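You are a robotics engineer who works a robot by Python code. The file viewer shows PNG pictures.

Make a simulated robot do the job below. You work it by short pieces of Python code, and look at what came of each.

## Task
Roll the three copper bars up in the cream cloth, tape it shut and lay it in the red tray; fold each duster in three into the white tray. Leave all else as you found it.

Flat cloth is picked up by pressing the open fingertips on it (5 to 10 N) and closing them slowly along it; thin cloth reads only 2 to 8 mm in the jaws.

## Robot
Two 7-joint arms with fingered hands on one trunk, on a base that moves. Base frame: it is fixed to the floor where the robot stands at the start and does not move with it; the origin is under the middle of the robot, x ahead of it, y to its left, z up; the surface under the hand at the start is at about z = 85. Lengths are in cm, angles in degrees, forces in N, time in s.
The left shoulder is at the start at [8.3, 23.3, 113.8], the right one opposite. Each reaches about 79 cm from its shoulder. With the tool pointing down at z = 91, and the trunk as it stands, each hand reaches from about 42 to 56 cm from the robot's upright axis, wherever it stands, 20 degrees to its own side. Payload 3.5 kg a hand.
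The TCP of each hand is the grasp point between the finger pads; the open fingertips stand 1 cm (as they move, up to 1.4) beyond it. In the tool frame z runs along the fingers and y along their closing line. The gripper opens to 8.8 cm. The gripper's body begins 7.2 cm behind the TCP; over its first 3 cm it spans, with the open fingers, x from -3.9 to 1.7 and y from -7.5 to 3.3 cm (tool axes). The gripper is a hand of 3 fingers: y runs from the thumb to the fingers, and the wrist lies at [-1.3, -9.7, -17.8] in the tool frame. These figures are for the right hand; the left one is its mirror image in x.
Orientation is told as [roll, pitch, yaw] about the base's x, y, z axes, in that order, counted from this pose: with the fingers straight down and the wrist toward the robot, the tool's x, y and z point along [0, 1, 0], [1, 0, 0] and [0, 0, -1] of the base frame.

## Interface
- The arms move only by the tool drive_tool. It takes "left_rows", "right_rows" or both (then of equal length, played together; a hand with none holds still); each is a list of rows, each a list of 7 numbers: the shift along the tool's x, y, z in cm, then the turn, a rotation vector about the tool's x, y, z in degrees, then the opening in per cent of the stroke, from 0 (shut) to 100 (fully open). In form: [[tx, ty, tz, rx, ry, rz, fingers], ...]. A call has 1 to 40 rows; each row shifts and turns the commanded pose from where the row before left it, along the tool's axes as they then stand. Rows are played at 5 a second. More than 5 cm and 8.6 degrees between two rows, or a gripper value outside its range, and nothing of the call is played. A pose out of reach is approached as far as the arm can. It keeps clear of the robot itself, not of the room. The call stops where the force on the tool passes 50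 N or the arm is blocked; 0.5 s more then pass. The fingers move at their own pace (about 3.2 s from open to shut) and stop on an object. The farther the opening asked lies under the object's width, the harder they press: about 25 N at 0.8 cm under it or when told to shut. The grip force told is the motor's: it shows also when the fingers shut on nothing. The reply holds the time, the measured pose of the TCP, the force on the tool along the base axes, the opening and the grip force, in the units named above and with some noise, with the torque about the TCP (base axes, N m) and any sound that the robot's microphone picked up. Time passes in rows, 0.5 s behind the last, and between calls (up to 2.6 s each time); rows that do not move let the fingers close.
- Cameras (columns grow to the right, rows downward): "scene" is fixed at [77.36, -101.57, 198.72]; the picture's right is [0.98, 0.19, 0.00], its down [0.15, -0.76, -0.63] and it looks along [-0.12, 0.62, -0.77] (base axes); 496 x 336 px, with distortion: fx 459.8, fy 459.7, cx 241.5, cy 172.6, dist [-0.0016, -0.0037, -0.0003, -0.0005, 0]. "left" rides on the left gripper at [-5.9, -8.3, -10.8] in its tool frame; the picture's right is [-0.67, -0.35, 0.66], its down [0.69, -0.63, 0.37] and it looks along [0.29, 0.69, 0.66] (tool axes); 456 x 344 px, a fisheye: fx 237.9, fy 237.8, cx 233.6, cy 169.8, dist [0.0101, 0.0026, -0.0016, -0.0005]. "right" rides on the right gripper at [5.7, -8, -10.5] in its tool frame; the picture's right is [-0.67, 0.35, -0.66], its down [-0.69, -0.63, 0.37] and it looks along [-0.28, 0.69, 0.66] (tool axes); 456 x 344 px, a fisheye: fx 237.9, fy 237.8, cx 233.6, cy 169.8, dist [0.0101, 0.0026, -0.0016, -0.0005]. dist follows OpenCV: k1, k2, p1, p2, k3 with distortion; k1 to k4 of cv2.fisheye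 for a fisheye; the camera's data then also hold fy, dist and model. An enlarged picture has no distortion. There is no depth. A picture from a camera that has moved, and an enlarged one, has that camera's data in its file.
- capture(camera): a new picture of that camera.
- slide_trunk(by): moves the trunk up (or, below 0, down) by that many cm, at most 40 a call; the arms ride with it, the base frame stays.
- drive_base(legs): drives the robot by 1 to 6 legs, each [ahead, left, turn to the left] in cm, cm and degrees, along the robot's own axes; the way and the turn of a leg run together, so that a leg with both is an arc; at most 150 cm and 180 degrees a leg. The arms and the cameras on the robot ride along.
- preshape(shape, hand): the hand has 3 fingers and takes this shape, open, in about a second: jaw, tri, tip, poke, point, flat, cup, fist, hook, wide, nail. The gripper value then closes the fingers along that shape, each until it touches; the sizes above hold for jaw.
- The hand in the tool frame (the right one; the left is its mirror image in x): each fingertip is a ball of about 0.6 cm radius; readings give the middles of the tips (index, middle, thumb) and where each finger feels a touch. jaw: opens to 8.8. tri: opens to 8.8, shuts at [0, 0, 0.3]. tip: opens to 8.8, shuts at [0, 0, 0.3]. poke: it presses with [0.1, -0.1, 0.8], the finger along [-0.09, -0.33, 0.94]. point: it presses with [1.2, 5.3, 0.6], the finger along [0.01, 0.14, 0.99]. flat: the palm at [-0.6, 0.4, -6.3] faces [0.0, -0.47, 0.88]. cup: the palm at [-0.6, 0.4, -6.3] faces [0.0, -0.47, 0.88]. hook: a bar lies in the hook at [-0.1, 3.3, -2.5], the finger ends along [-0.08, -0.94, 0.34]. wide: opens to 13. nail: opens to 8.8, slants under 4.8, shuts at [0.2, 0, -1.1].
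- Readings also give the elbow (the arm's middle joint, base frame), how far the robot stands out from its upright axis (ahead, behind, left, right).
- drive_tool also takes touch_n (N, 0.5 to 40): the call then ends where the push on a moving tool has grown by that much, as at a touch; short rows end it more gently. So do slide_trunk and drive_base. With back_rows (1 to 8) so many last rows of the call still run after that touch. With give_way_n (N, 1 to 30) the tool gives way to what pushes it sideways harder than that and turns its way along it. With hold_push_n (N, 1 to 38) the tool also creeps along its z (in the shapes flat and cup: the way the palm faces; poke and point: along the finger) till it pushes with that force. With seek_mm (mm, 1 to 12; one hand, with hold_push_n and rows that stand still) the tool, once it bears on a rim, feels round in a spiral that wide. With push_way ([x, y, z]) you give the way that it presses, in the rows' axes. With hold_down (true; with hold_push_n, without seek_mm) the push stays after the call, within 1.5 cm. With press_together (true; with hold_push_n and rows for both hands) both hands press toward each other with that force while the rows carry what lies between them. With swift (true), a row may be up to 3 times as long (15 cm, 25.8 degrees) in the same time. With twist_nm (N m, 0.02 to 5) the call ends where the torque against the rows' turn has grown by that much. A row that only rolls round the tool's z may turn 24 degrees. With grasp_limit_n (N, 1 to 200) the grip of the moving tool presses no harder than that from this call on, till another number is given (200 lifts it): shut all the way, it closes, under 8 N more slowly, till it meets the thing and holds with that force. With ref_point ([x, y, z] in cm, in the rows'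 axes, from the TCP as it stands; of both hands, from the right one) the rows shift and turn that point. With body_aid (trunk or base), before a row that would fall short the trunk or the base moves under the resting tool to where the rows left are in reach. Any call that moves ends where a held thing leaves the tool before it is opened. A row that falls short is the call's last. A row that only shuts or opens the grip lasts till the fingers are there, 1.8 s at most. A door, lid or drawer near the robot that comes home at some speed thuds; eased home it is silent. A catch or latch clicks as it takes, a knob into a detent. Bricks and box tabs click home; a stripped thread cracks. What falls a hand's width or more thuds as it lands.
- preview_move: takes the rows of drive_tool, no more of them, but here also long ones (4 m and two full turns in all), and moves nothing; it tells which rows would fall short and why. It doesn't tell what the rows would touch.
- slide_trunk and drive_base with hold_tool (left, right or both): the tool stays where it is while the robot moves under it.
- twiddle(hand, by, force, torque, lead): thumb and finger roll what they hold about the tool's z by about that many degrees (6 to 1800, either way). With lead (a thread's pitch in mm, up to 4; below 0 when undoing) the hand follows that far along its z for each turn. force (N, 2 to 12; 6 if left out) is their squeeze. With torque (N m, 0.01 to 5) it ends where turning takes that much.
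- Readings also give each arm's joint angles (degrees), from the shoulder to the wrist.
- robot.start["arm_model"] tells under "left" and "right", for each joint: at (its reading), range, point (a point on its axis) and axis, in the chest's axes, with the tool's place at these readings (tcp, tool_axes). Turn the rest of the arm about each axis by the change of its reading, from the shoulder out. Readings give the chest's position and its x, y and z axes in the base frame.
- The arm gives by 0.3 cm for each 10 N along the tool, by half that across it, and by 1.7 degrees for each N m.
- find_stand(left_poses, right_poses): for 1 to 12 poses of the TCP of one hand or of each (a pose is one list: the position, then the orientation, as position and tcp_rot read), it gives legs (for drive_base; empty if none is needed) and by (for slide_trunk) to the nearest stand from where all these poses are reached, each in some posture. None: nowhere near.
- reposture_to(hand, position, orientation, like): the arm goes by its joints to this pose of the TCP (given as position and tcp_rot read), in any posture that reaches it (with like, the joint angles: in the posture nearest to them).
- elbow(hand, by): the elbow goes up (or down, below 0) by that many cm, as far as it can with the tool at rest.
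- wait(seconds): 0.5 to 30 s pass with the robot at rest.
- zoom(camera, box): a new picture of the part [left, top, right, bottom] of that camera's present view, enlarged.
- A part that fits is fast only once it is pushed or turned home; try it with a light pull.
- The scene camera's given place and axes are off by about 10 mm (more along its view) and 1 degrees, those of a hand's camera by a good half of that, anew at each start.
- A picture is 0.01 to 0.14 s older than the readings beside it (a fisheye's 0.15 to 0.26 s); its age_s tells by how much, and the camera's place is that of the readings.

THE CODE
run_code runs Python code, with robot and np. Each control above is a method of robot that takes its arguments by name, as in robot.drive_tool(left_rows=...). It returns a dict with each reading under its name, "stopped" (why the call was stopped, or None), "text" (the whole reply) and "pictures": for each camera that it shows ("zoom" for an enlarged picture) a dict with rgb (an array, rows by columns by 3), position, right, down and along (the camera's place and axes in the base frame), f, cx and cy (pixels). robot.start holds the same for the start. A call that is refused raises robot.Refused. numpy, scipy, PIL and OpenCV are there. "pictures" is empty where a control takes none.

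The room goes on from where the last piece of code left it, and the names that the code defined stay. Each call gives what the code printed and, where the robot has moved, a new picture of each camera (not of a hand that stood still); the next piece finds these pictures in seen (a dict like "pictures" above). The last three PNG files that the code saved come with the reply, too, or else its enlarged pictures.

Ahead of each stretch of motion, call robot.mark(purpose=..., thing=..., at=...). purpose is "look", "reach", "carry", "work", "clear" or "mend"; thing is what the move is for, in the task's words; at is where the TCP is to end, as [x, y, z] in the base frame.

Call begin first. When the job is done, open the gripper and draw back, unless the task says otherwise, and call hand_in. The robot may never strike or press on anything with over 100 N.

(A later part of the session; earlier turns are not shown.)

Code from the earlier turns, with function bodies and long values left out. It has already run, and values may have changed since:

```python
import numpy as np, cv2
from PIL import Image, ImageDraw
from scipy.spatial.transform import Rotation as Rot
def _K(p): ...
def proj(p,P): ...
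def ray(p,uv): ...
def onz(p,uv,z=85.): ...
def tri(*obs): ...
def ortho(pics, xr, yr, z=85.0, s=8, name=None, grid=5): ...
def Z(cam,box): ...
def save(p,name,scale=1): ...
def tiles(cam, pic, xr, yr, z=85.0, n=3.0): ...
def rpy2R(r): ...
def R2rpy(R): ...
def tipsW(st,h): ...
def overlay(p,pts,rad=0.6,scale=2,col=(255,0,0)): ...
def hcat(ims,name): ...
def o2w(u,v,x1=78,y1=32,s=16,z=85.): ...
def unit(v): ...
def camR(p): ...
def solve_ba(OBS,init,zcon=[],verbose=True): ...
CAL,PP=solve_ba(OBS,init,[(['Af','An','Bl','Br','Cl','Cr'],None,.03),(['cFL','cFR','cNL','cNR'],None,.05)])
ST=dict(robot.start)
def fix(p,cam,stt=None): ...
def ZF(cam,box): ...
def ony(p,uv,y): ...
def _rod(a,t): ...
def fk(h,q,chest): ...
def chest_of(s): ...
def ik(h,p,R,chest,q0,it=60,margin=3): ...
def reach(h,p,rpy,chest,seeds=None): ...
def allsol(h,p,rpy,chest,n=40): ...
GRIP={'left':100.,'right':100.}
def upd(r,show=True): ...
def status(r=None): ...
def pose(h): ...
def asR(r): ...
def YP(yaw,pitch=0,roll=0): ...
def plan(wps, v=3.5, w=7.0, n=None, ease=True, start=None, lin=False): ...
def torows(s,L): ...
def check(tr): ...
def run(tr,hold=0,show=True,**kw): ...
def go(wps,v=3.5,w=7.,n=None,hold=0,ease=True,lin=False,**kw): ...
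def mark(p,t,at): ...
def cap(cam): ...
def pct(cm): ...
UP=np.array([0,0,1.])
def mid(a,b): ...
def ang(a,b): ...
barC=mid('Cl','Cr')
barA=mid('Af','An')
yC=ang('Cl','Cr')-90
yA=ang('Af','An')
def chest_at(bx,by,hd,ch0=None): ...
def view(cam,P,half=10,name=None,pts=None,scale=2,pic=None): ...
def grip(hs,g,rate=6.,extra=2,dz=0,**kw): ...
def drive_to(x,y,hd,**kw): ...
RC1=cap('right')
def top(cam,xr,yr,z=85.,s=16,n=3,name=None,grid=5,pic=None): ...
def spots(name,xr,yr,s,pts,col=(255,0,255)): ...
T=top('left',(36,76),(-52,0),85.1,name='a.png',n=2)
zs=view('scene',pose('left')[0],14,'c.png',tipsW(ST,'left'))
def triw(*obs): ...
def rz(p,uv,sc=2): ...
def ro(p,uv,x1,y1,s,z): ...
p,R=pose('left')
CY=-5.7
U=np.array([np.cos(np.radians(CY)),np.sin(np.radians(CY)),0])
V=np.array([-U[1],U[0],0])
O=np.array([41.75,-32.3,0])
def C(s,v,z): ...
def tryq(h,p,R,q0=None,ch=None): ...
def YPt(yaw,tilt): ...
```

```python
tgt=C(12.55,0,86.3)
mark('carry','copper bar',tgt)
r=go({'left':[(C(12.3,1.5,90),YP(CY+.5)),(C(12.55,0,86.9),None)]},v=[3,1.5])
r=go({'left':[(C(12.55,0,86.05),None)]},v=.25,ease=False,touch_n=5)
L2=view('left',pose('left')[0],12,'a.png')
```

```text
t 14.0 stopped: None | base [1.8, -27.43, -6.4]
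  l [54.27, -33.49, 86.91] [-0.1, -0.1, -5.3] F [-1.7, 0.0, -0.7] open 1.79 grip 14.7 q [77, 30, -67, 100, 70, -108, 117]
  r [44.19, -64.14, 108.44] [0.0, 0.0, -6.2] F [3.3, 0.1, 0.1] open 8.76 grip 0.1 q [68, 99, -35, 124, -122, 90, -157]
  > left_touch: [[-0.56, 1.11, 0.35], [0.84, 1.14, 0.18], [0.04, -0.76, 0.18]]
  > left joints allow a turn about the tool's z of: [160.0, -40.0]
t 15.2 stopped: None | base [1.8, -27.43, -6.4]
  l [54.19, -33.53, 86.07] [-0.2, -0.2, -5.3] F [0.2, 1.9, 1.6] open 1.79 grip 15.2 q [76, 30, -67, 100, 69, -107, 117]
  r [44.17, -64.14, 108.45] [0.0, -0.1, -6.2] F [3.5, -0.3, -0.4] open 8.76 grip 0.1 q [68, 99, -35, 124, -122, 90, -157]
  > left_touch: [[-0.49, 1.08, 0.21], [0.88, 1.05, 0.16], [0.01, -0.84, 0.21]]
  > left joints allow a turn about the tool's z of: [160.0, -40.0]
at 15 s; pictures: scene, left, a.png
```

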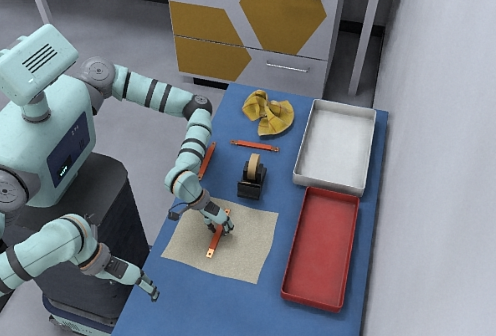

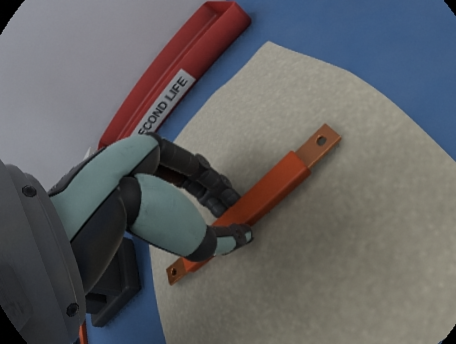

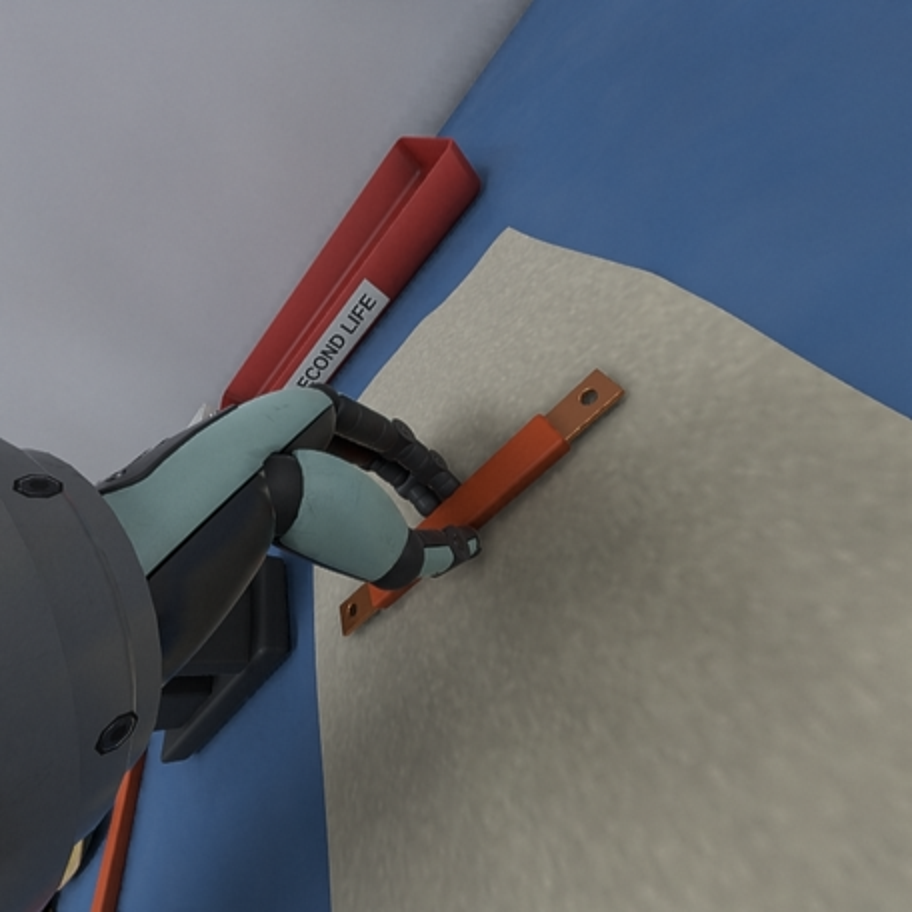

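```python
def release(hs,g,dz=0.15,n=2):
    if isinstance(hs,str): hs=[hs]
    out={}
    for h in hs:
        p,R=pose(h); out[h]=[(p+UP*dz*(i+1)/n,R,g) for i in range(n)]
    return out
def then(tr,wps,**kw):
    old=dict(GRIP)
    for h in tr: GRIP[h]=tr[h][-1][2]
    t2=plan(wps,start={h:tr[h][-1] for h in tr},**kw); GRIP.update(old)
    return {h:tr[h]+t2[h] for h in tr}
mark('clear','copper bar',C(12,0,90))
tr=release('left',30,n=3); tr=then(tr,{'left':[(C(12.55,0,88.5),None,32)]},v=1.3,ease=False)
r=run(tr,show=False)
mark('reach','copper bar',[barC[0],barC[1],86.1])
bC=barC+[0.1,-0.1,0]
r=go({'left':[([49.5,-27,93],None,40),([45,-12,92],YP(yC),42),([bC[0],bC[1],89],None,42),([bC[0],bC[1],86.12],None,42)]},v=[3.5,3.5,2.5,1.3])
L2=view('left',pose('left')[0],12,'a.png')
def stop(xr,yr,z=85.,s=20,name='b.png',n=4,grid=5): return top('scene',xr,yr,z,s,n,name,grid)
Ts=stop((36,74),(-52,4),85.6)
```

```text
t 20.6 stopped: None | base [1.8, -27.42, -6.4]
  l [44.21, -7.38, 86.16] [0.1, 0.0, -3.3] F [0.4, 1.0, 0.9] open 3.65 grip 0.1 q [24, 65, -25, 142, 66, -106, 98]
  r [44.17, -64.05, 108.48] [-0.1, -0.1, -6.2] F [4.5, 0.9, -0.8] open 8.76 grip 0.0 q [68, 99, -35, 124, -122, 90, -157]
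  > left joints allow a turn about the tool's z of: [310.0, -30.0]
at 21 s; pictures: scene, left, a.png, b.png
```

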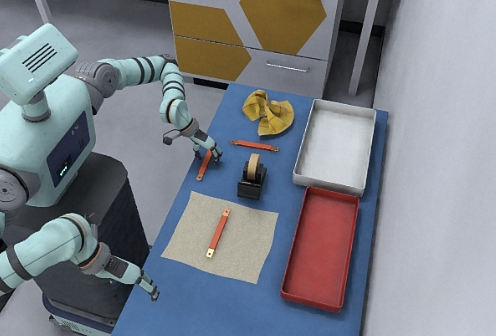

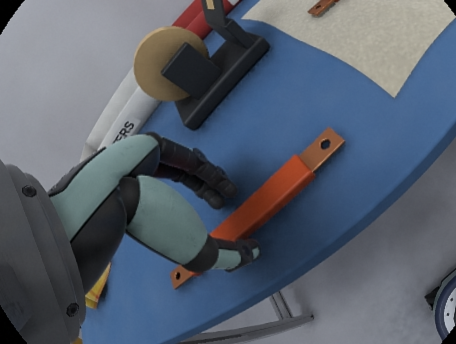

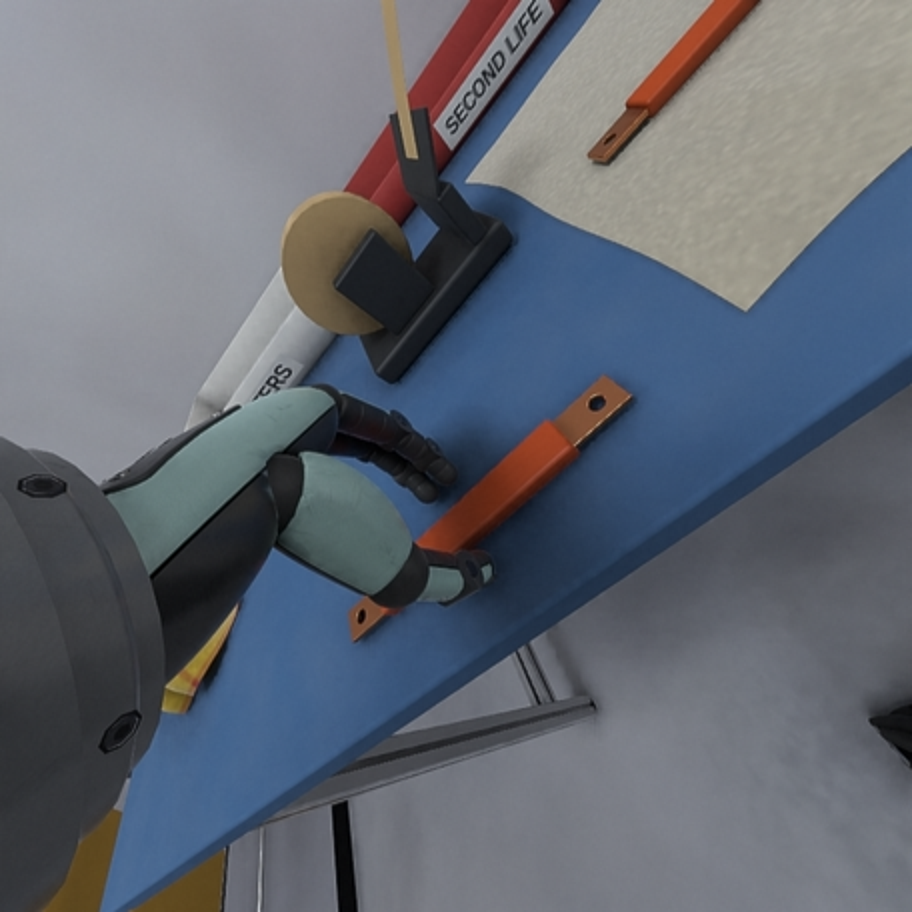

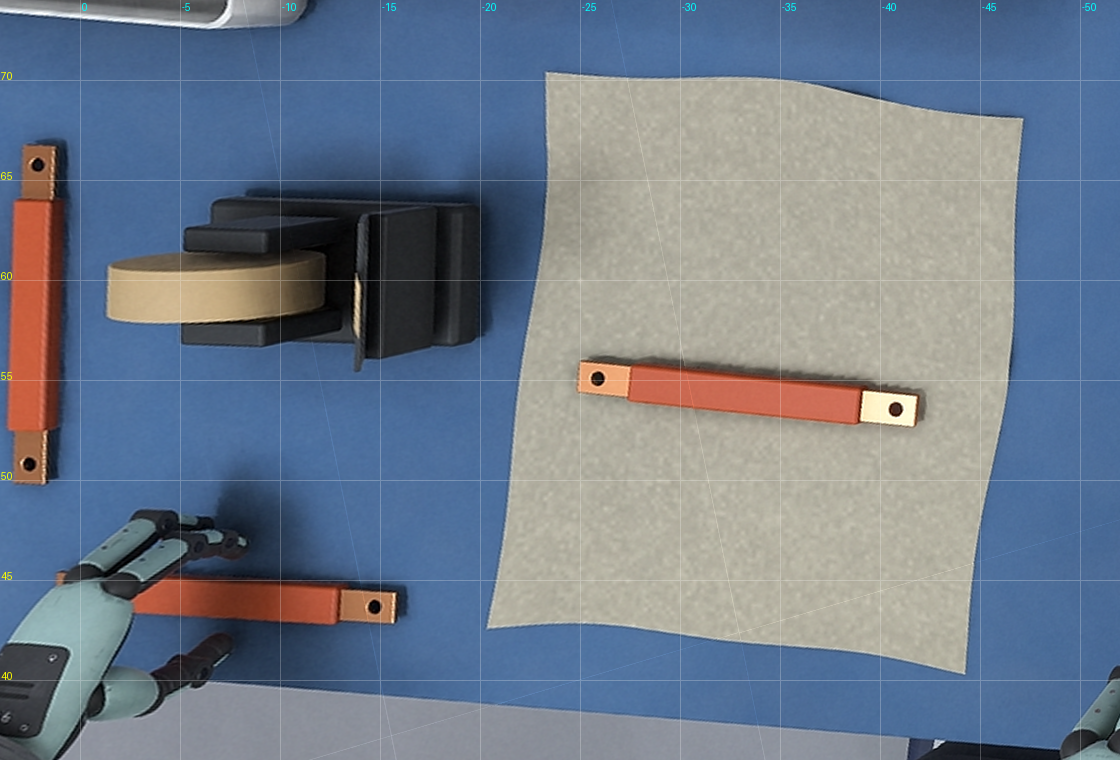

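```python
r=grip('left',8,dz=-0.1,extra=1,grasp_limit_n=15,show=False)
print(ST['left_opening'],ST['left_position'],ST['left_fingertips'])
assert 1.4<ST['left_opening']<2.4
p,R=pose('left')
Rp=YPt(0,-17)
mark('carry','copper bar',C(10.0,0.1,86.7))
r=go({'left':[(p+[0,0,2.5],None),([46,-16,91],None),(C(9.7,2,90),Rp),(C(9.9,0.1,87.6),Rp)]},v=[1.6,3.3,3.3,1.5])
L2=view('left',pose('left')[0],11,'a.png')
zs=view('scene',pose('left')[0],11,'b.png',tipsW(ST,'left'))
```

```text
1.9 [44.2, -7.35, 86.0] [[-0.37, 1.52, 0.33], [1.0, 1.51, 0.33], [-0.05, -1.2, 0.29]]
t 25.9 stopped: None | base [1.8, -27.43, -6.4]
  l [51.72, -33.29, 87.64] [0.0, -17.1, -5.7] F [-0.2, 1.6, -1.4] open 1.89 grip 15.3 q [63, 26, -62, 113, 47, -122, 121]
  r [44.18, -64.14, 108.44] [0.0, 0.0, -6.2] F [1.7, 0.5, 0.4] open 8.76 grip 0.1 q [68, 99, -35, 124, -122, 90, -157]
  > left_touch: [[-0.37, 1.16, 0.27], [0.96, 1.14, 0.3], [0.1, -0.84, 0.25]]
  > left joints allow a turn about the tool's z of: [320.0, -50.0]
at 26 s; pictures: scene, left, a.png, b.png
```

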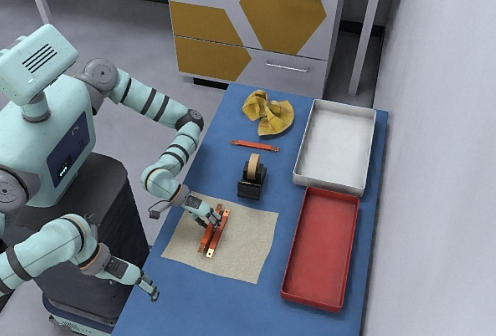

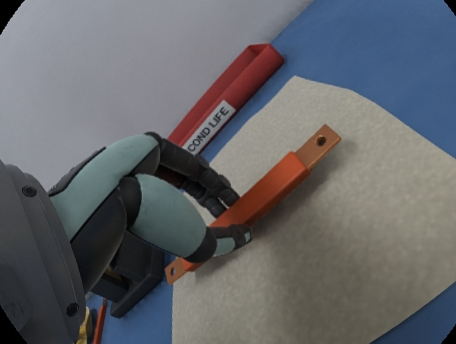

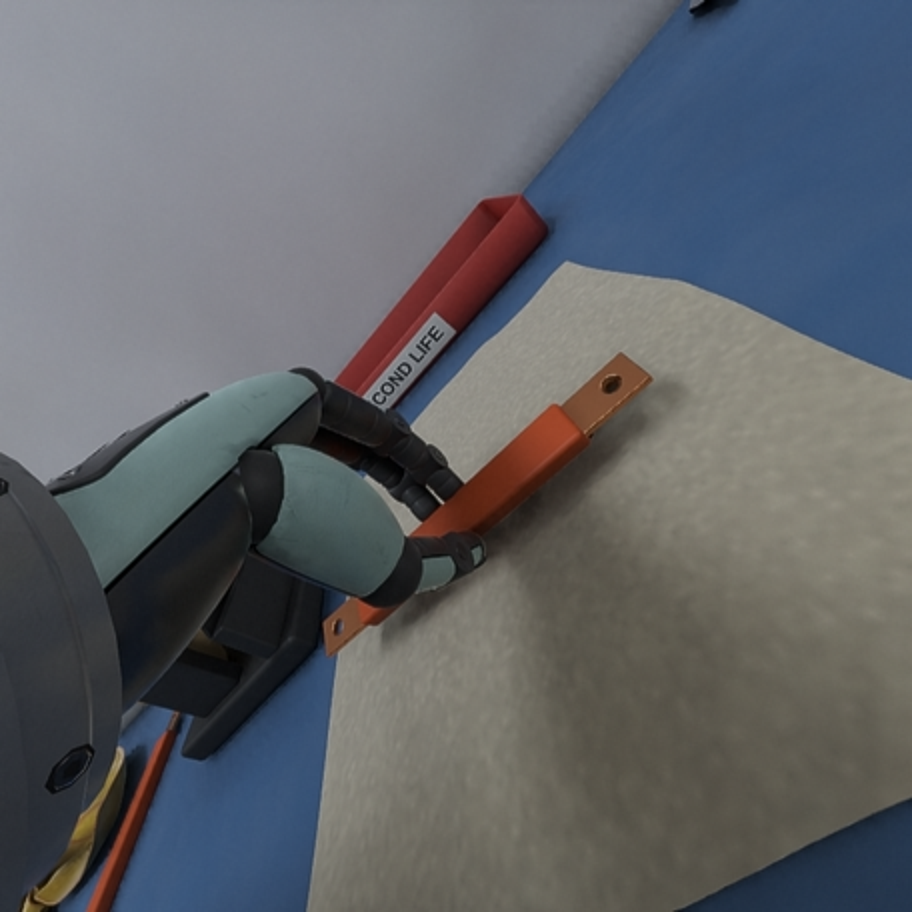

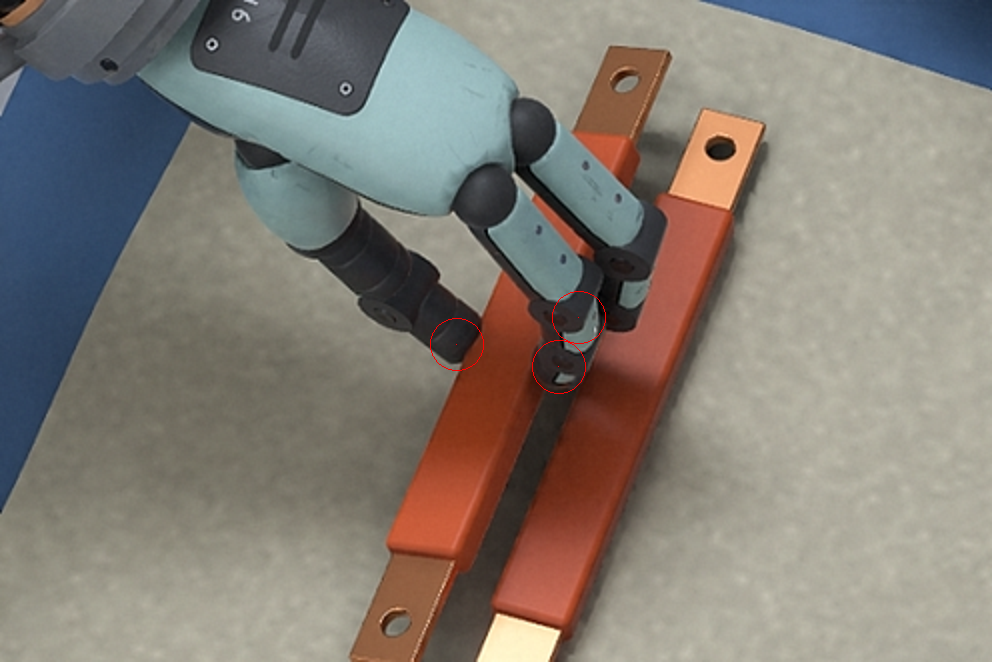

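```python
def toC(P): d=np.asarray(P)-O; return np.array([d@U,d@V,d[2]])
p,R=pose('left')
for a,b in [((624,80),(336,627)),((396,622),(610,384))]:
    X,e=triw(rz(zs,a),rz(L2,b)); print(toC(X),e,R.T@(X-p))
def zp(p,uv,z,sc=2): return onz(p,(np.array(uv)+.5)/sc-.5,z)
print('bar1 hole',toC(zp(zs,(720,149),85.75)),'top corners',[toC(zp(zs,uv,86.15)) for uv in [(492,608),(562,624),(657,196),(730,210)]])
# sleeve end of the held bar
for a,b in [((388,548),(585,434)),((457,557),(556,404))]:
    X,e=triw(rz(zs,a),rz(L2,b)); print(toC(X),e,R.T@(X-p))
print(toC(p))
```

```text
[10.43  7.44 87.69] [0.07 0.07] [7.44 0.41 0.07]
[10.3  -7.37 87.44] [0.03 0.03] [-7.38  0.21  0.27]
bar1 hole [12.67  7.57 85.75] top corners [array([11.84, -5.78, 86.15]), array([13.46, -5.7 , 86.15]), array([11.79,  5.63, 86.15]), array([13.54,  5.76, 86.15])]
[ 9.43 -5.67 87.32] [0.02 0.02] [-5.68 -0.65  0.14]
[11.1  -5.66 87.8 ] [0.01 0.01] [-5.67  1.08  0.17]
[10.02  0.01 87.64]
at 26 s; pictures: none, as the robot has not moved
```

```python
Rp=YPt(0.4,-17)
r=go({'left':[(C(9.88,0.0,86.5),Rp)]},v=.45,ease=False,show=False)
print(toC(pose('left')[0]),ST['left_ft_force'],ST.get('left_touch'))
mark('clear','copper bar',C(9.8,0,89))
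tr=release('left',29,dz=0.1,n=3); tr=then(tr,{'left':[(C(9.6,0,89),None,32)]},v=1.3,ease=False)
r=run(tr,show=False)
Ts=stop((40,62),(-48,-18),85.75,s=36,n=6)
bA=barA+[0.1,-0.1,0]
tr=plan({'left':[([48,-24,94],YP(-15,-8),40),([49,-8,95],YP(-50),42),([56.5,2,93],YP(yA-90),42),([bA[0],bA[1],89],None,42),([bA[0],bA[1],86.05],None,42)]},v=[3.5,3.5,3.5,2.5,1.3])
check(tr)
```

```text
[ 9.87  0.05 86.48] [0.7, 2.3, 2.0] [[-0.45, 1.09, 0.4], [1.04, 1.15, 0.35], [0.08, -0.78, 0.14]]
preview(20 rows): every row is in reach
left fingertips at the last pose, as now bent (base frame): [[57.9, 0.2, 85.6], [59.4, 0.2, 85.6], [58.5, 4.2, 85.5]]
at 29 s; pictures: scene, left, b.png
```

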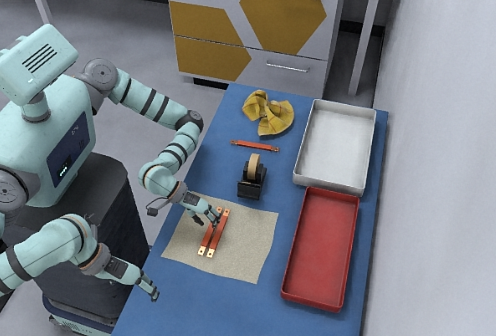

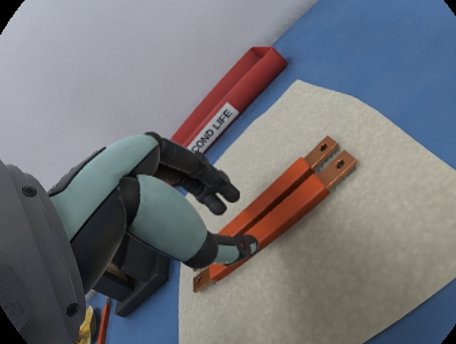

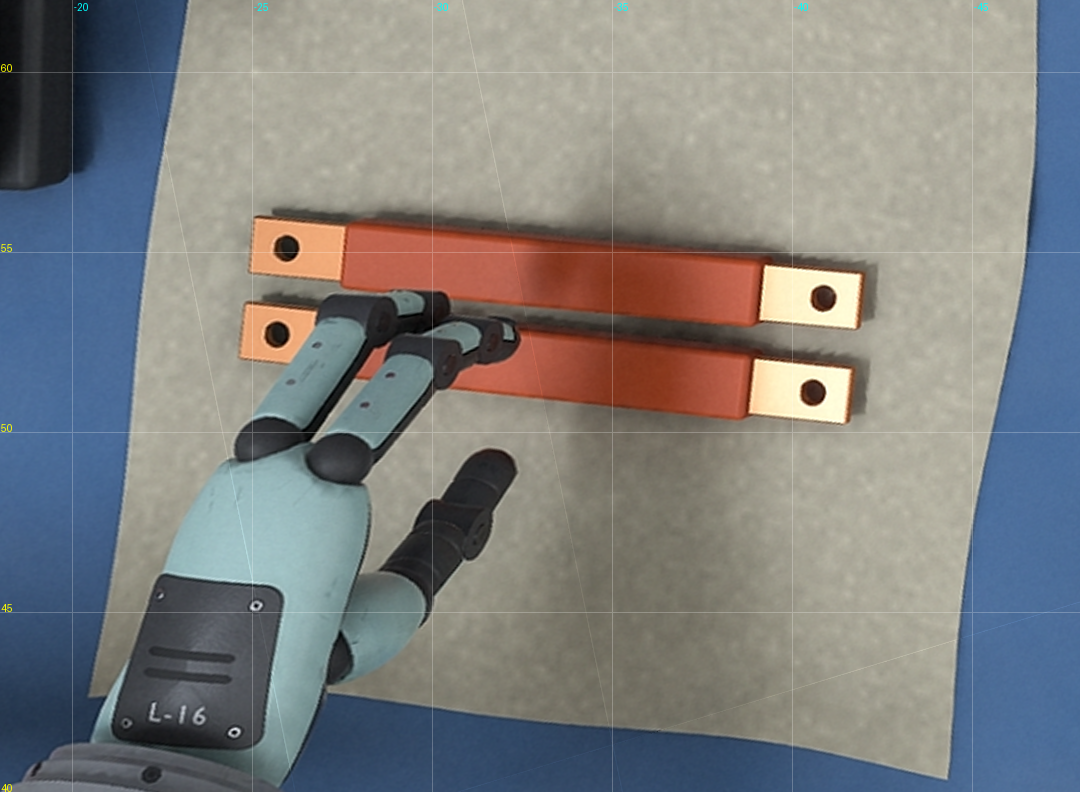

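```python
mark('reach','copper bar',[bA[0],bA[1],86.0])
r=run(tr)
L2=view('left',pose('left')[0],12,'a.png',[PP['Af'],PP['An']])
p=pose('left')[0]
if np.linalg.norm(p[:2]-bA[:2])<.35 and not r['stopped']:
    r=grip('left',8,dz=86.0-p[2],extra=1,grasp_limit_n=15)
```

```text
t 33.4 stopped: None | base [1.8, -27.42, -6.4]
  l [58.46, 2.19, 85.97] [-0.1, -0.2, -91.6] F [7.8, 3.6, 2.5] open 3.65 grip 0.1 q [46, 55, -15, 69, 132, -114, -39]
  r [44.14, -64.06, 108.48] [-0.1, -0.1, -6.2] F [2.6, 2.9, 0.1] open 8.76 grip 0.0 q [68, 99, -35, 124, -122, 90, -157]
  > left_touch: [[-0.82, 2.5, 1.08], -, [-0.34, -2.78, 0.98]]
  > left joints allow a turn about the tool's z of: [50.0, -160.0]
t 35.1 stopped: None | base [1.8, -27.43, -6.4]
  l [58.48, 2.17, 85.92] [-0.2, -0.3, -91.5] F [6.6, 3.3, 1.5] open 1.99 grip 14.6 q [46, 55, -15, 69, 132, -114, -39]
  r [44.18, -64.05, 108.47] [-0.1, -0.1, -6.2] F [1.2, 1.8, -0.2] open 8.76 grip 0.1 q [68, 99, -35, 124, -122, 90, -157]
  > left_touch: [[-0.56, 1.04, 0.33], [0.89, 1.05, 0.31], [-0.09, -0.8, 0.02]]
  > left joints allow a turn about the tool's z of: [50.0, -160.0]
at 35 s; pictures: scene, left, a.png
```

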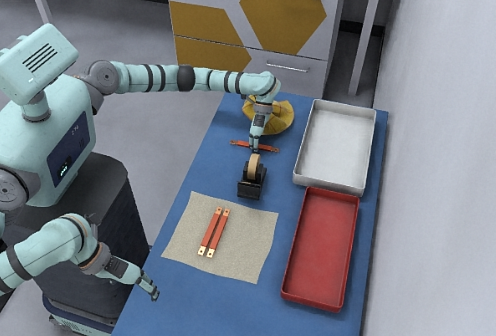

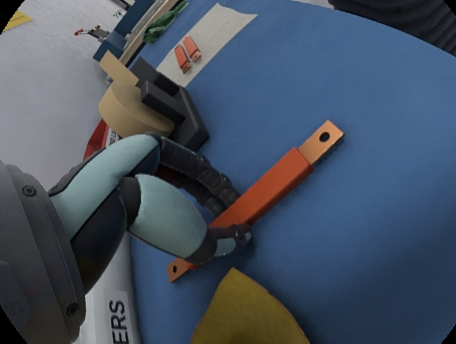

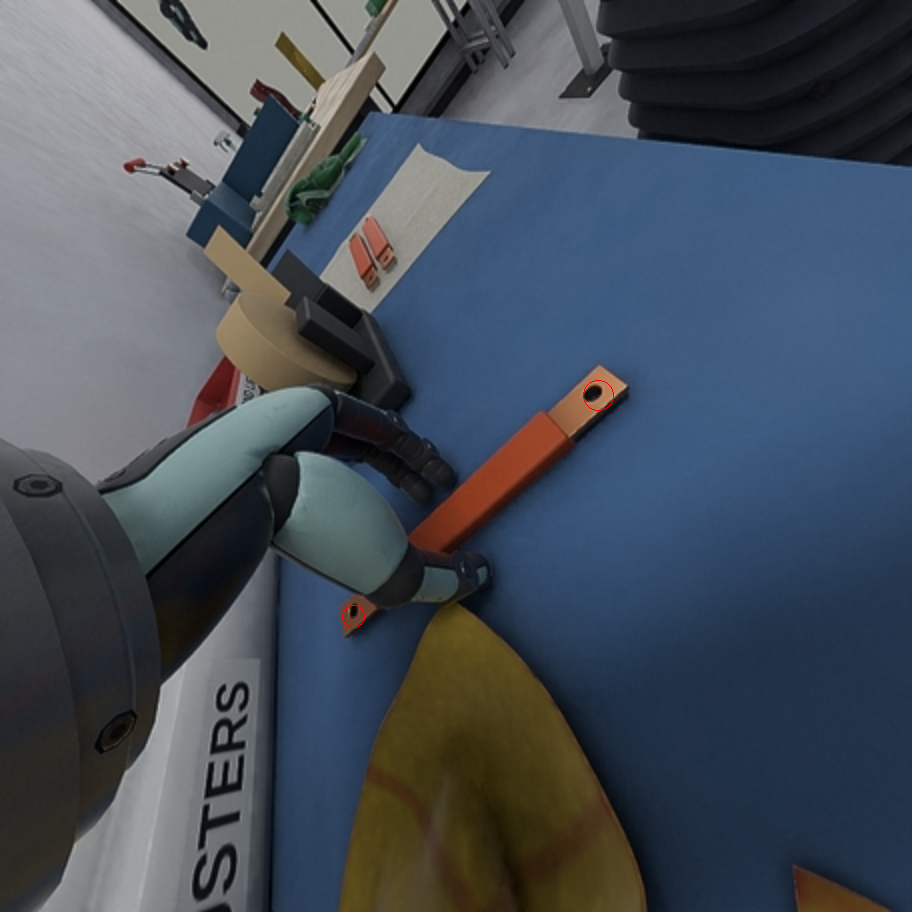

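```python
p,R=pose('left')
Rp=YPt(0.2,-17)
mark('carry','copper bar',C(7.6,0,86.5))
r=go({'left':[(p+[0,0,3],None),([53,-1,92],YP(-65)),([47.5,-14,92],YP(-28,-7)),(C(7.2,2.5,89.8),Rp),(C(7.5,0.0,87.3),Rp)]},v=[1.6,3.3,3.3,3.3,1.5])
L2=view('left',pose('left')[0],11,'a.png')
zs=view('scene',pose('left')[0],11,'b.png',tipsW(ST,'left'))
```

```text
t 36.9 stopped: stopped in row 8 (left hand): the held thing left the tool; the commanded pose is now the measured one | base [1.81, -27.43, -6.4]
  l [52.01, -1.97, 91.99] [0.4, -0.6, -60.4] F [6.5, 1.7, -0.7] open 0.97 grip 6.6 q [27, 68, -5, 110, 114, -88, 1]
  r [44.16, -64.04, 108.48] [-0.1, -0.1, -6.2] F [1.7, 0.8, 0.3] open 8.76 grip 0.0 q [68, 99, -35, 124, -122, 90, -157]
  > left joints allow a turn about the tool's z of: [70.0, -110.0]
  > stopped in row 8 (left hand): the held thing left the tool; the commanded pose is now the measured one
at 37 s; pictures: scene, left, a.png, b.png
```

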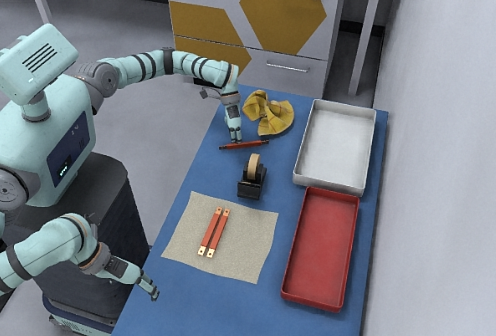

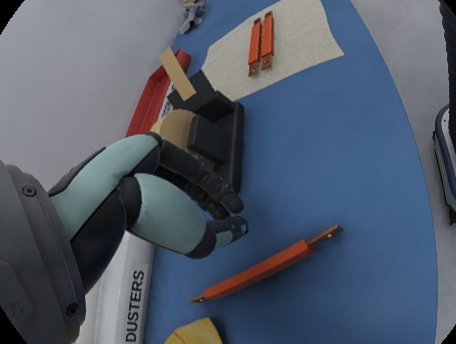

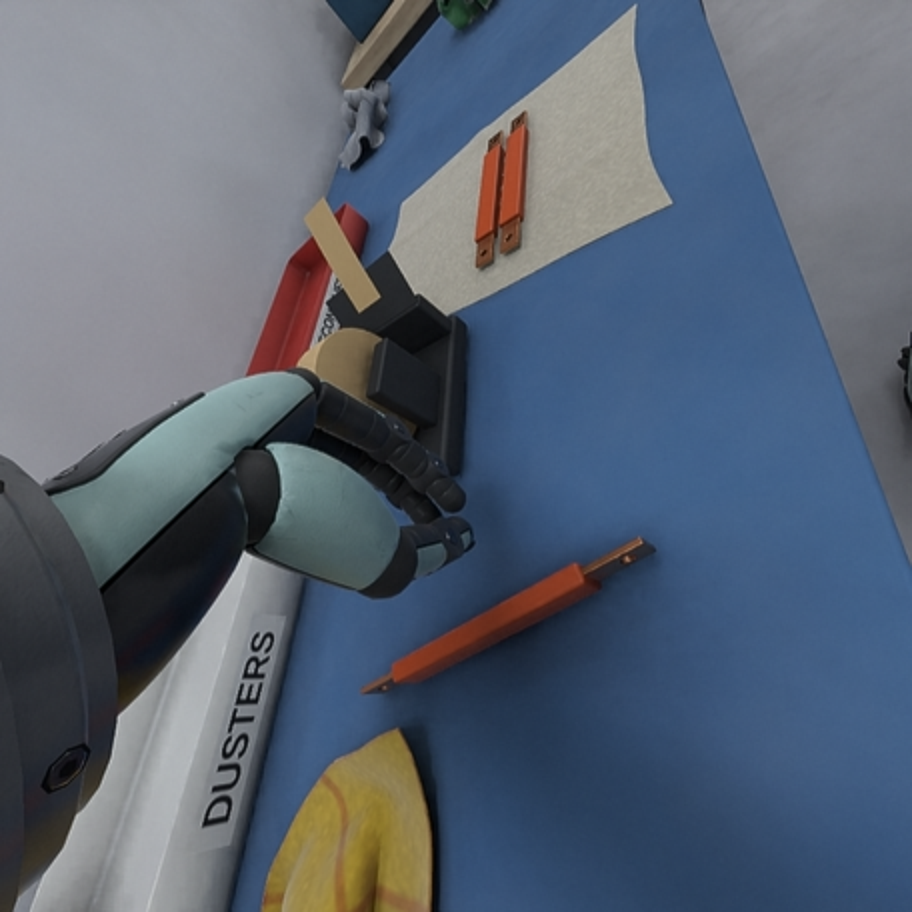

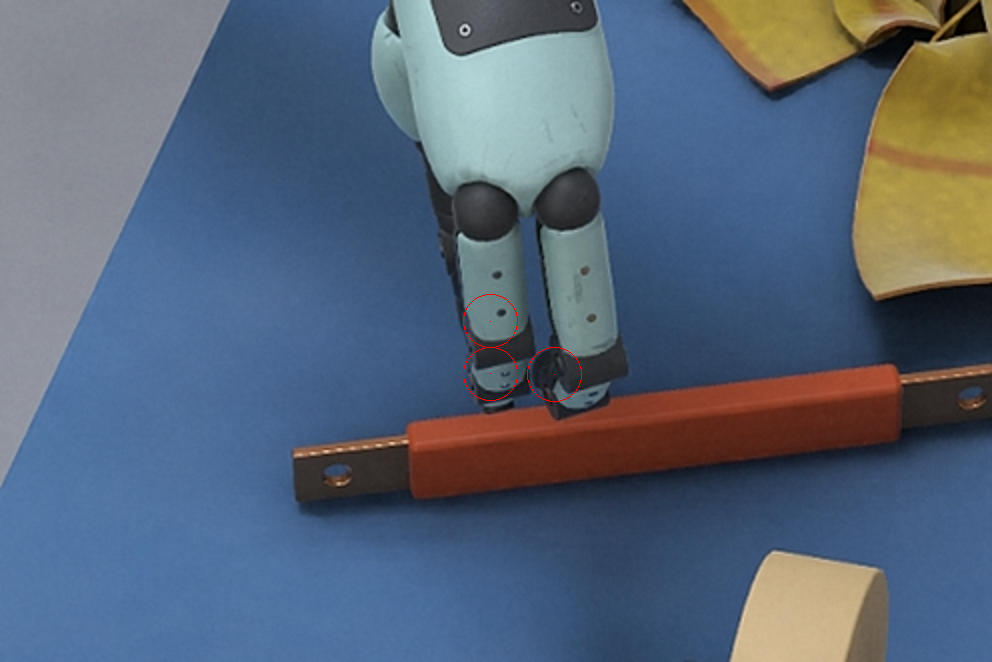

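```python
H=[]
for a,b in [((337,474),(627,560)),((972,397),(385,686))]:
    X,e=triw(rz(zs,a),rz(L2,b)); print(X,e); H.append(X)
print([zp(zs,uv,86.9) for uv in [(408,424),(410,447),(895,364),(898,386)]])
c=(H[0]+H[1])/2; d=H[1]-H[0]; print(c,np.degrees(np.arctan2(d[1],d[0])),np.linalg.norm(d))
```

```text
[47.94 -1.4  85.99] [0.01 0.01]
[61.9   3.85 85.9 ] [0.09 0.09]
[array([49.4 , -0.37, 86.9 ]), array([49.61, -1.06, 86.9 ]), array([60.12,  3.72, 86.9 ]), array([60.31,  3.04, 86.9 ])]
[54.92  1.22 85.94] 20.620191042763715 14.91894002755853
at 37 s; pictures: none, as the robot has not moved
```

```python
GRIP['left']=11
mark('mend','copper bar',[54.9,1.45,86.3])
r=go({'left':[([54.6,1.2,90],YP(-69.4),36),([54.9,1.45,88.3],None,38),([54.9,1.45,86.3],None,38)]},v=[2,1.5,1.2],show=False)
r=grip('left',0,extra=1,grasp_limit_n=20)
assert .5<ST['left_opening']<1.3
p,R=pose('left')
mark('carry','copper bar',C(6.2,0,86.4))
r=go({'left':[(p+[0,0,2.2],None),([50,-4,90],YP(-52)),([47,-16,90],YP(-24)),(C(5.9,2.5,88.8),YP(CY)),(C(6.1,0.0,87.0),YP(CY))]},v=[1.4,3,3,3,1.5],w=6)
L2=view('left',pose('left')[0],11,'a.png')
zs=view('scene',pose('left')[0],12,'b.png',tipsW(ST,'left'))
```

```text
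t 42.0 stopped: None | base [1.8, -27.43, -6.4]
  l [54.91, 1.45, 86.32] [-0.2, 0.2, -69.3] F [5.3, 2.5, -0.3] open 1.02 grip 19.5 q [30, 61, -8, 93, 118, -93, -20]
  r [44.19, -64.03, 108.48] [-0.1, -0.1, -6.2] F [0.6, -0.3, 2.5] open 8.76 grip 0.2 q [68, 99, -35, 124, -122, 90, -157]
  > left_touch: [[-0.41, 0.72, 0.23], [0.87, 0.6, 0.18], [0.1, -0.41, 0.07]]
  > left joints allow a turn about the tool's z of: [80.0, -130.0]
t 46.1 stopped: None | base [1.8, -27.43, -6.4]
  l [47.79, -33.04, 86.97] [-0.2, -0.2, -6.0] F [1.3, 1.0, 0.4] open 0.99 grip 20.0 q [62, 24, -55, 113, 71, -132, 125]
  r [44.18, -64.15, 108.44] [0.0, -0.1, -6.2] F [-0.5, 0.5, 0.4] open 8.76 grip 0.0 q [68, 99, -35, 124, -122, 90, -157]
  > left_touch: [[-0.39, 0.57, 0.28], [0.86, 0.64, 0.24], [-0.05, -0.41, 0.05]]
  > left joints allow a turn about the tool's z of: [190.0, -20.0]
at 46 s; pictures: scene, left, a.png, b.png
```

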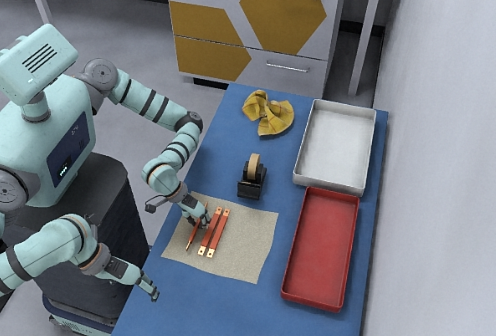

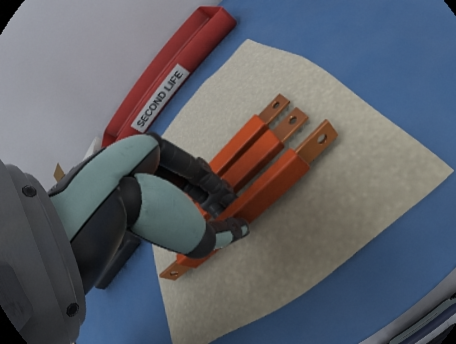

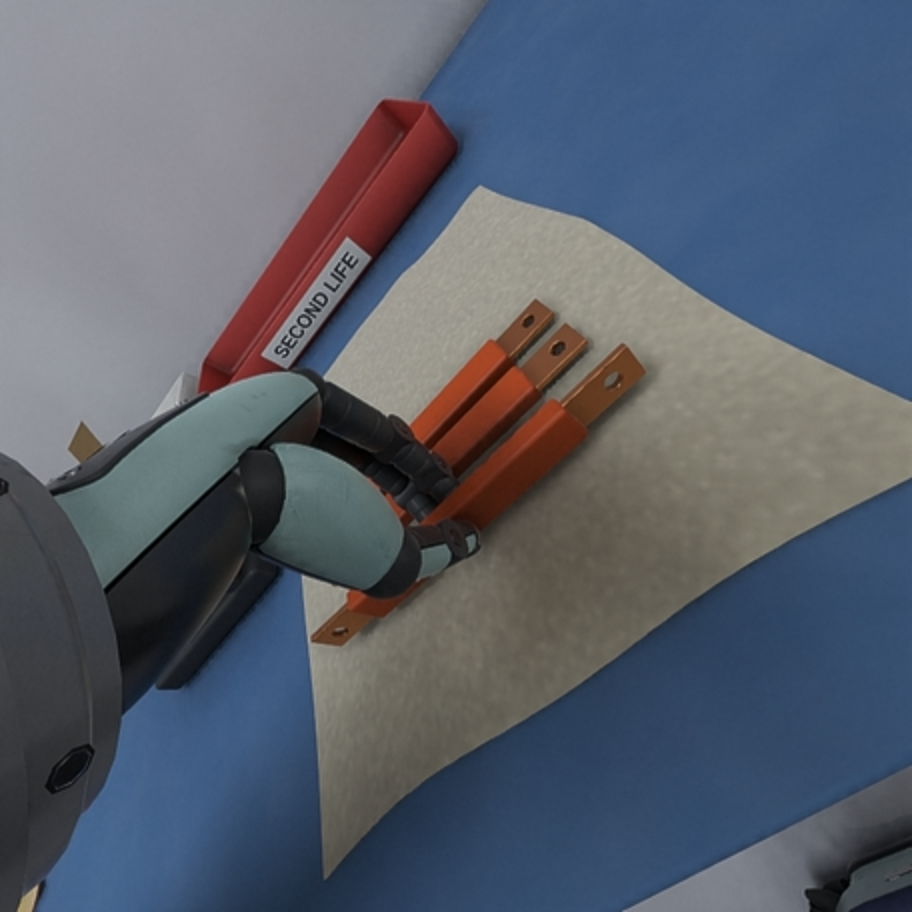

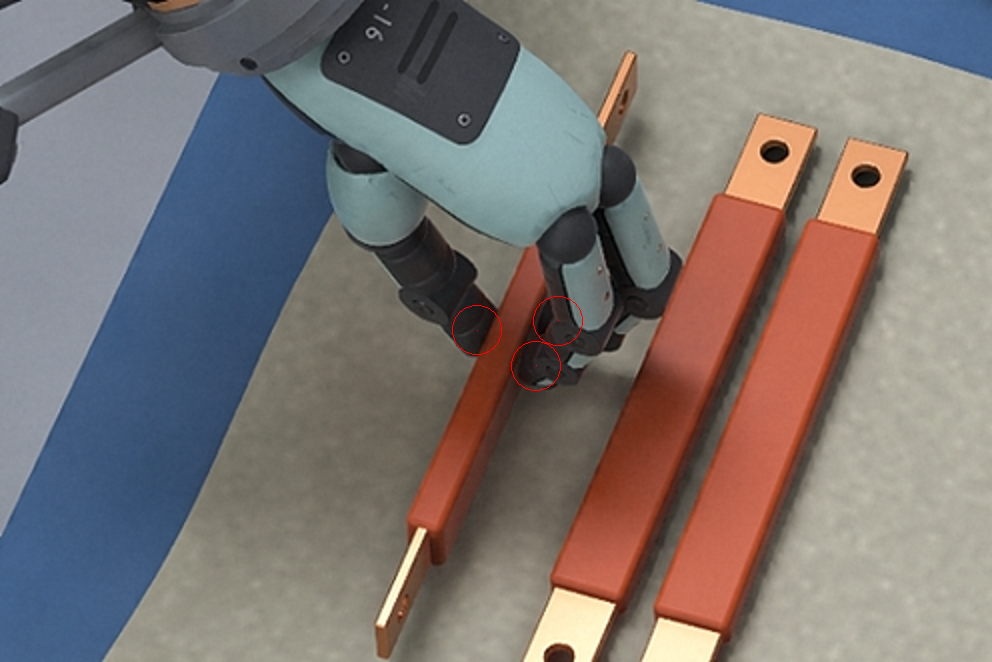

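```python
def thumb_at(s,v,z,R,op):
    return C(s,v,z)-R@np.array([0,-(op/2+.58),0.28])
r=go({'left':[(C(6.2,0.0,86.36),None)]},v=.35,ease=False,show=False)
mark('work','copper bar',C(7.6,0,87.2))
tr=release('left',29,dz=0.0,n=2); tr={'left':tr['left']+[tr['left'][-1]]*3}
Rt=YPt(0,-20)
tr=then(tr,{'left':[(thumb_at(4.5,0,86.55,Rt,2.55),Rt),(thumb_at(5.2,0,86.5,Rt,2.55),Rt),(thumb_at(5.95,0,86.35,Rt,2.55),Rt)]},v=[1,.4,.4],ease=False)
r=run(tr)
L2=view('left',pose('left')[0],11,'a.png')
zs=view('scene',C(9,0,86),13,'b.png',tipsW(ST,'left'))
```

```text
t 50.4 stopped: None | base [1.8, -27.43, -6.4]
  l [49.23, -33.02, 87.25] [0.3, -19.7, -5.7] F [-1.5, 2.5, -1.3] open 2.39 grip 0.1 q [62, 26, -66, 117, 46, -128, 128]
  r [44.17, -64.15, 108.44] [0.0, -0.1, -6.3] F [0.0, -0.1, 1.2] open 8.76 grip 0.0 q [68, 99, -35, 124, -122, 90, -157]
  > left joints allow a turn about the tool's z of: [90.0, -50.0]
at 50 s; pictures: scene, left, a.png, b.png
```

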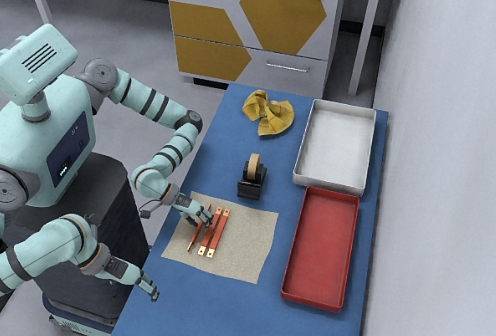

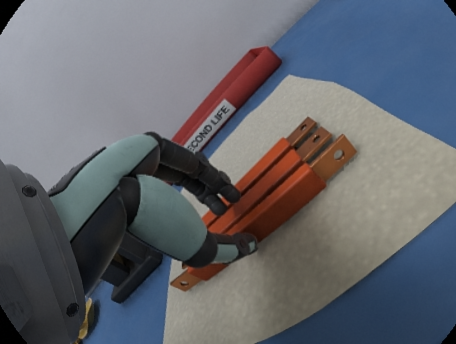

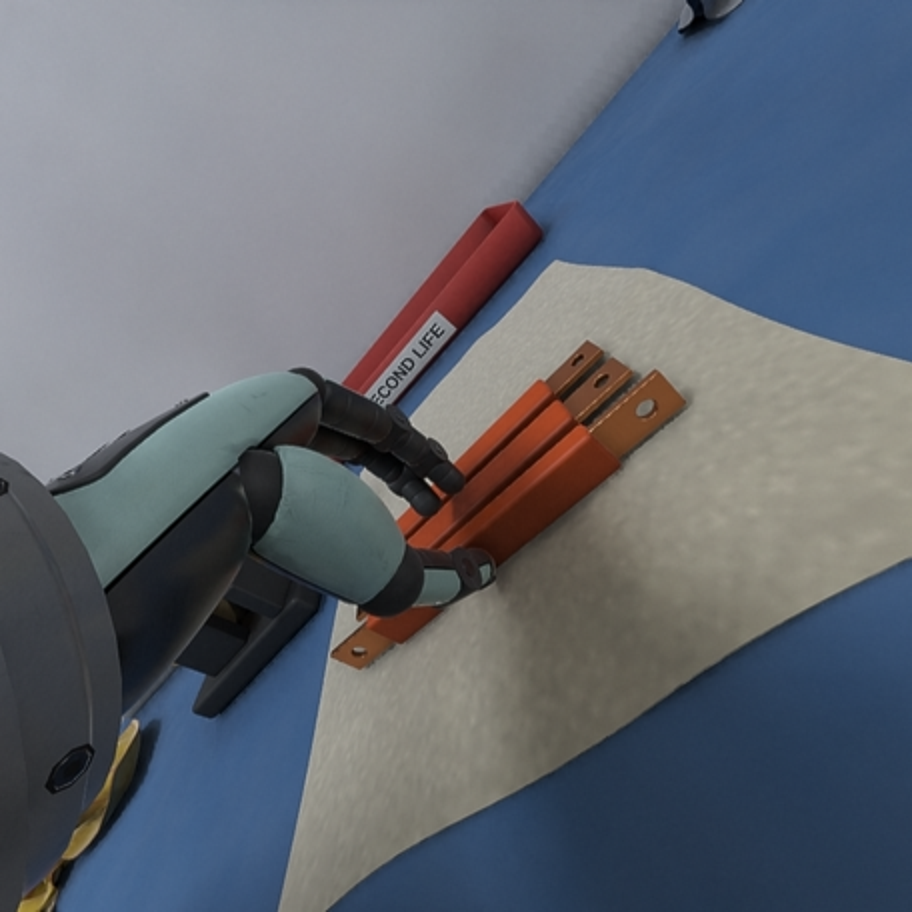

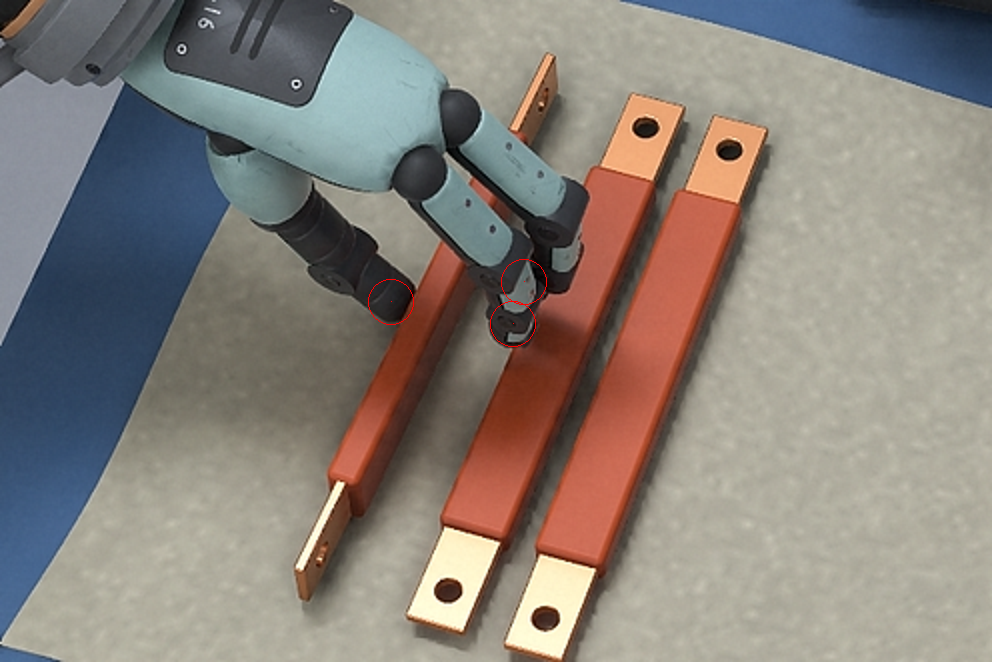

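```python
for a,b in [((295,570),(657,370)),((303,599),(687,404)),((549,54),(332,656))]:
    X,e=triw(rz(zs,a),rz(L2,b)); print(toC(X),e)
print([toC(t) for t in tipsW(ST,'left')])
print([toC(zp(zs,uv,85.72)) for uv in [(448,591),(646,127),(546,619),(729,150)]])
print([toC(zp(zs,uv,85.05)) for uv in [(0,643),(625,2)]])
```

```text
[ 6.61 -8.5  87.05] [0.08 0.08]
[ 6.59 -8.46 85.4 ] [0.02 0.02]
[ 7.29  8.38 86.83] [0.09 0.09]
[array([ 9.46, -0.38, 87.58]), array([ 9.28,  0.95, 87.54]), array([ 5.79,  0.04, 86.34])]
[array([10.13, -7.33, 85.72]), array([10.26,  7.68, 85.72]), array([12.78, -7.36, 85.72]), array([12.66,  7.63, 85.72])]
[array([ -0.42, -11.76,  85.05]), array([ 8.13, 11.94, 85.05])]
at 50 s; pictures: none, as the robot has not moved
```

```python
def finger_at(s,v,z,R,op):
    return C(s,v,z)-R@np.array([0,(op/2+.62),0.28])
Rt=YPt(0,-10)
mark('mend','copper bar',finger_at(6.6,0,87.1,Rt,4.4))
r=go({'left':[(finger_at(8.6,0,86.95,YPt(0,-13),3.6),YPt(0,-13),43),(finger_at(8.1,0,86.75,Rt,4.4),Rt,50),(finger_at(7.3,0,86.95,Rt,4.4),Rt,50),(finger_at(6.5,0,87.2,Rt,4.4),Rt,50)]},v=[.7,.4,.4,.4],ease=False)
zs=view('scene',C(8,0,86),14,'b.png',tipsW(ST,'left'))
print([toC(t) for t in tipsW(ST,'left')])
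```

```text
t 52.5 stopped: None | base [1.8, -27.43, -6.4]
  l [45.44, -32.72, 87.02] [-0.4, -10.3, -5.6] F [0.9, -0.7, 0.2] open 4.28 grip 0.1 q [58, 22, -60, 121, 60, -139, 131]
  r [44.17, -64.15, 108.44] [0.0, -0.1, -6.3] F [0.9, 0.6, 1.5] open 8.76 grip 0.1 q [68, 99, -35, 124, -122, 90, -157]
  > left joints allow a turn about the tool's z of: [330.0, -30.0]
[array([ 6.53, -0.59, 87.13]), array([ 6.6 ,  0.89, 87.1 ]), array([ 0.95, -0.04, 86.25])]
at 53 s; pictures: scene, left, b.png
```

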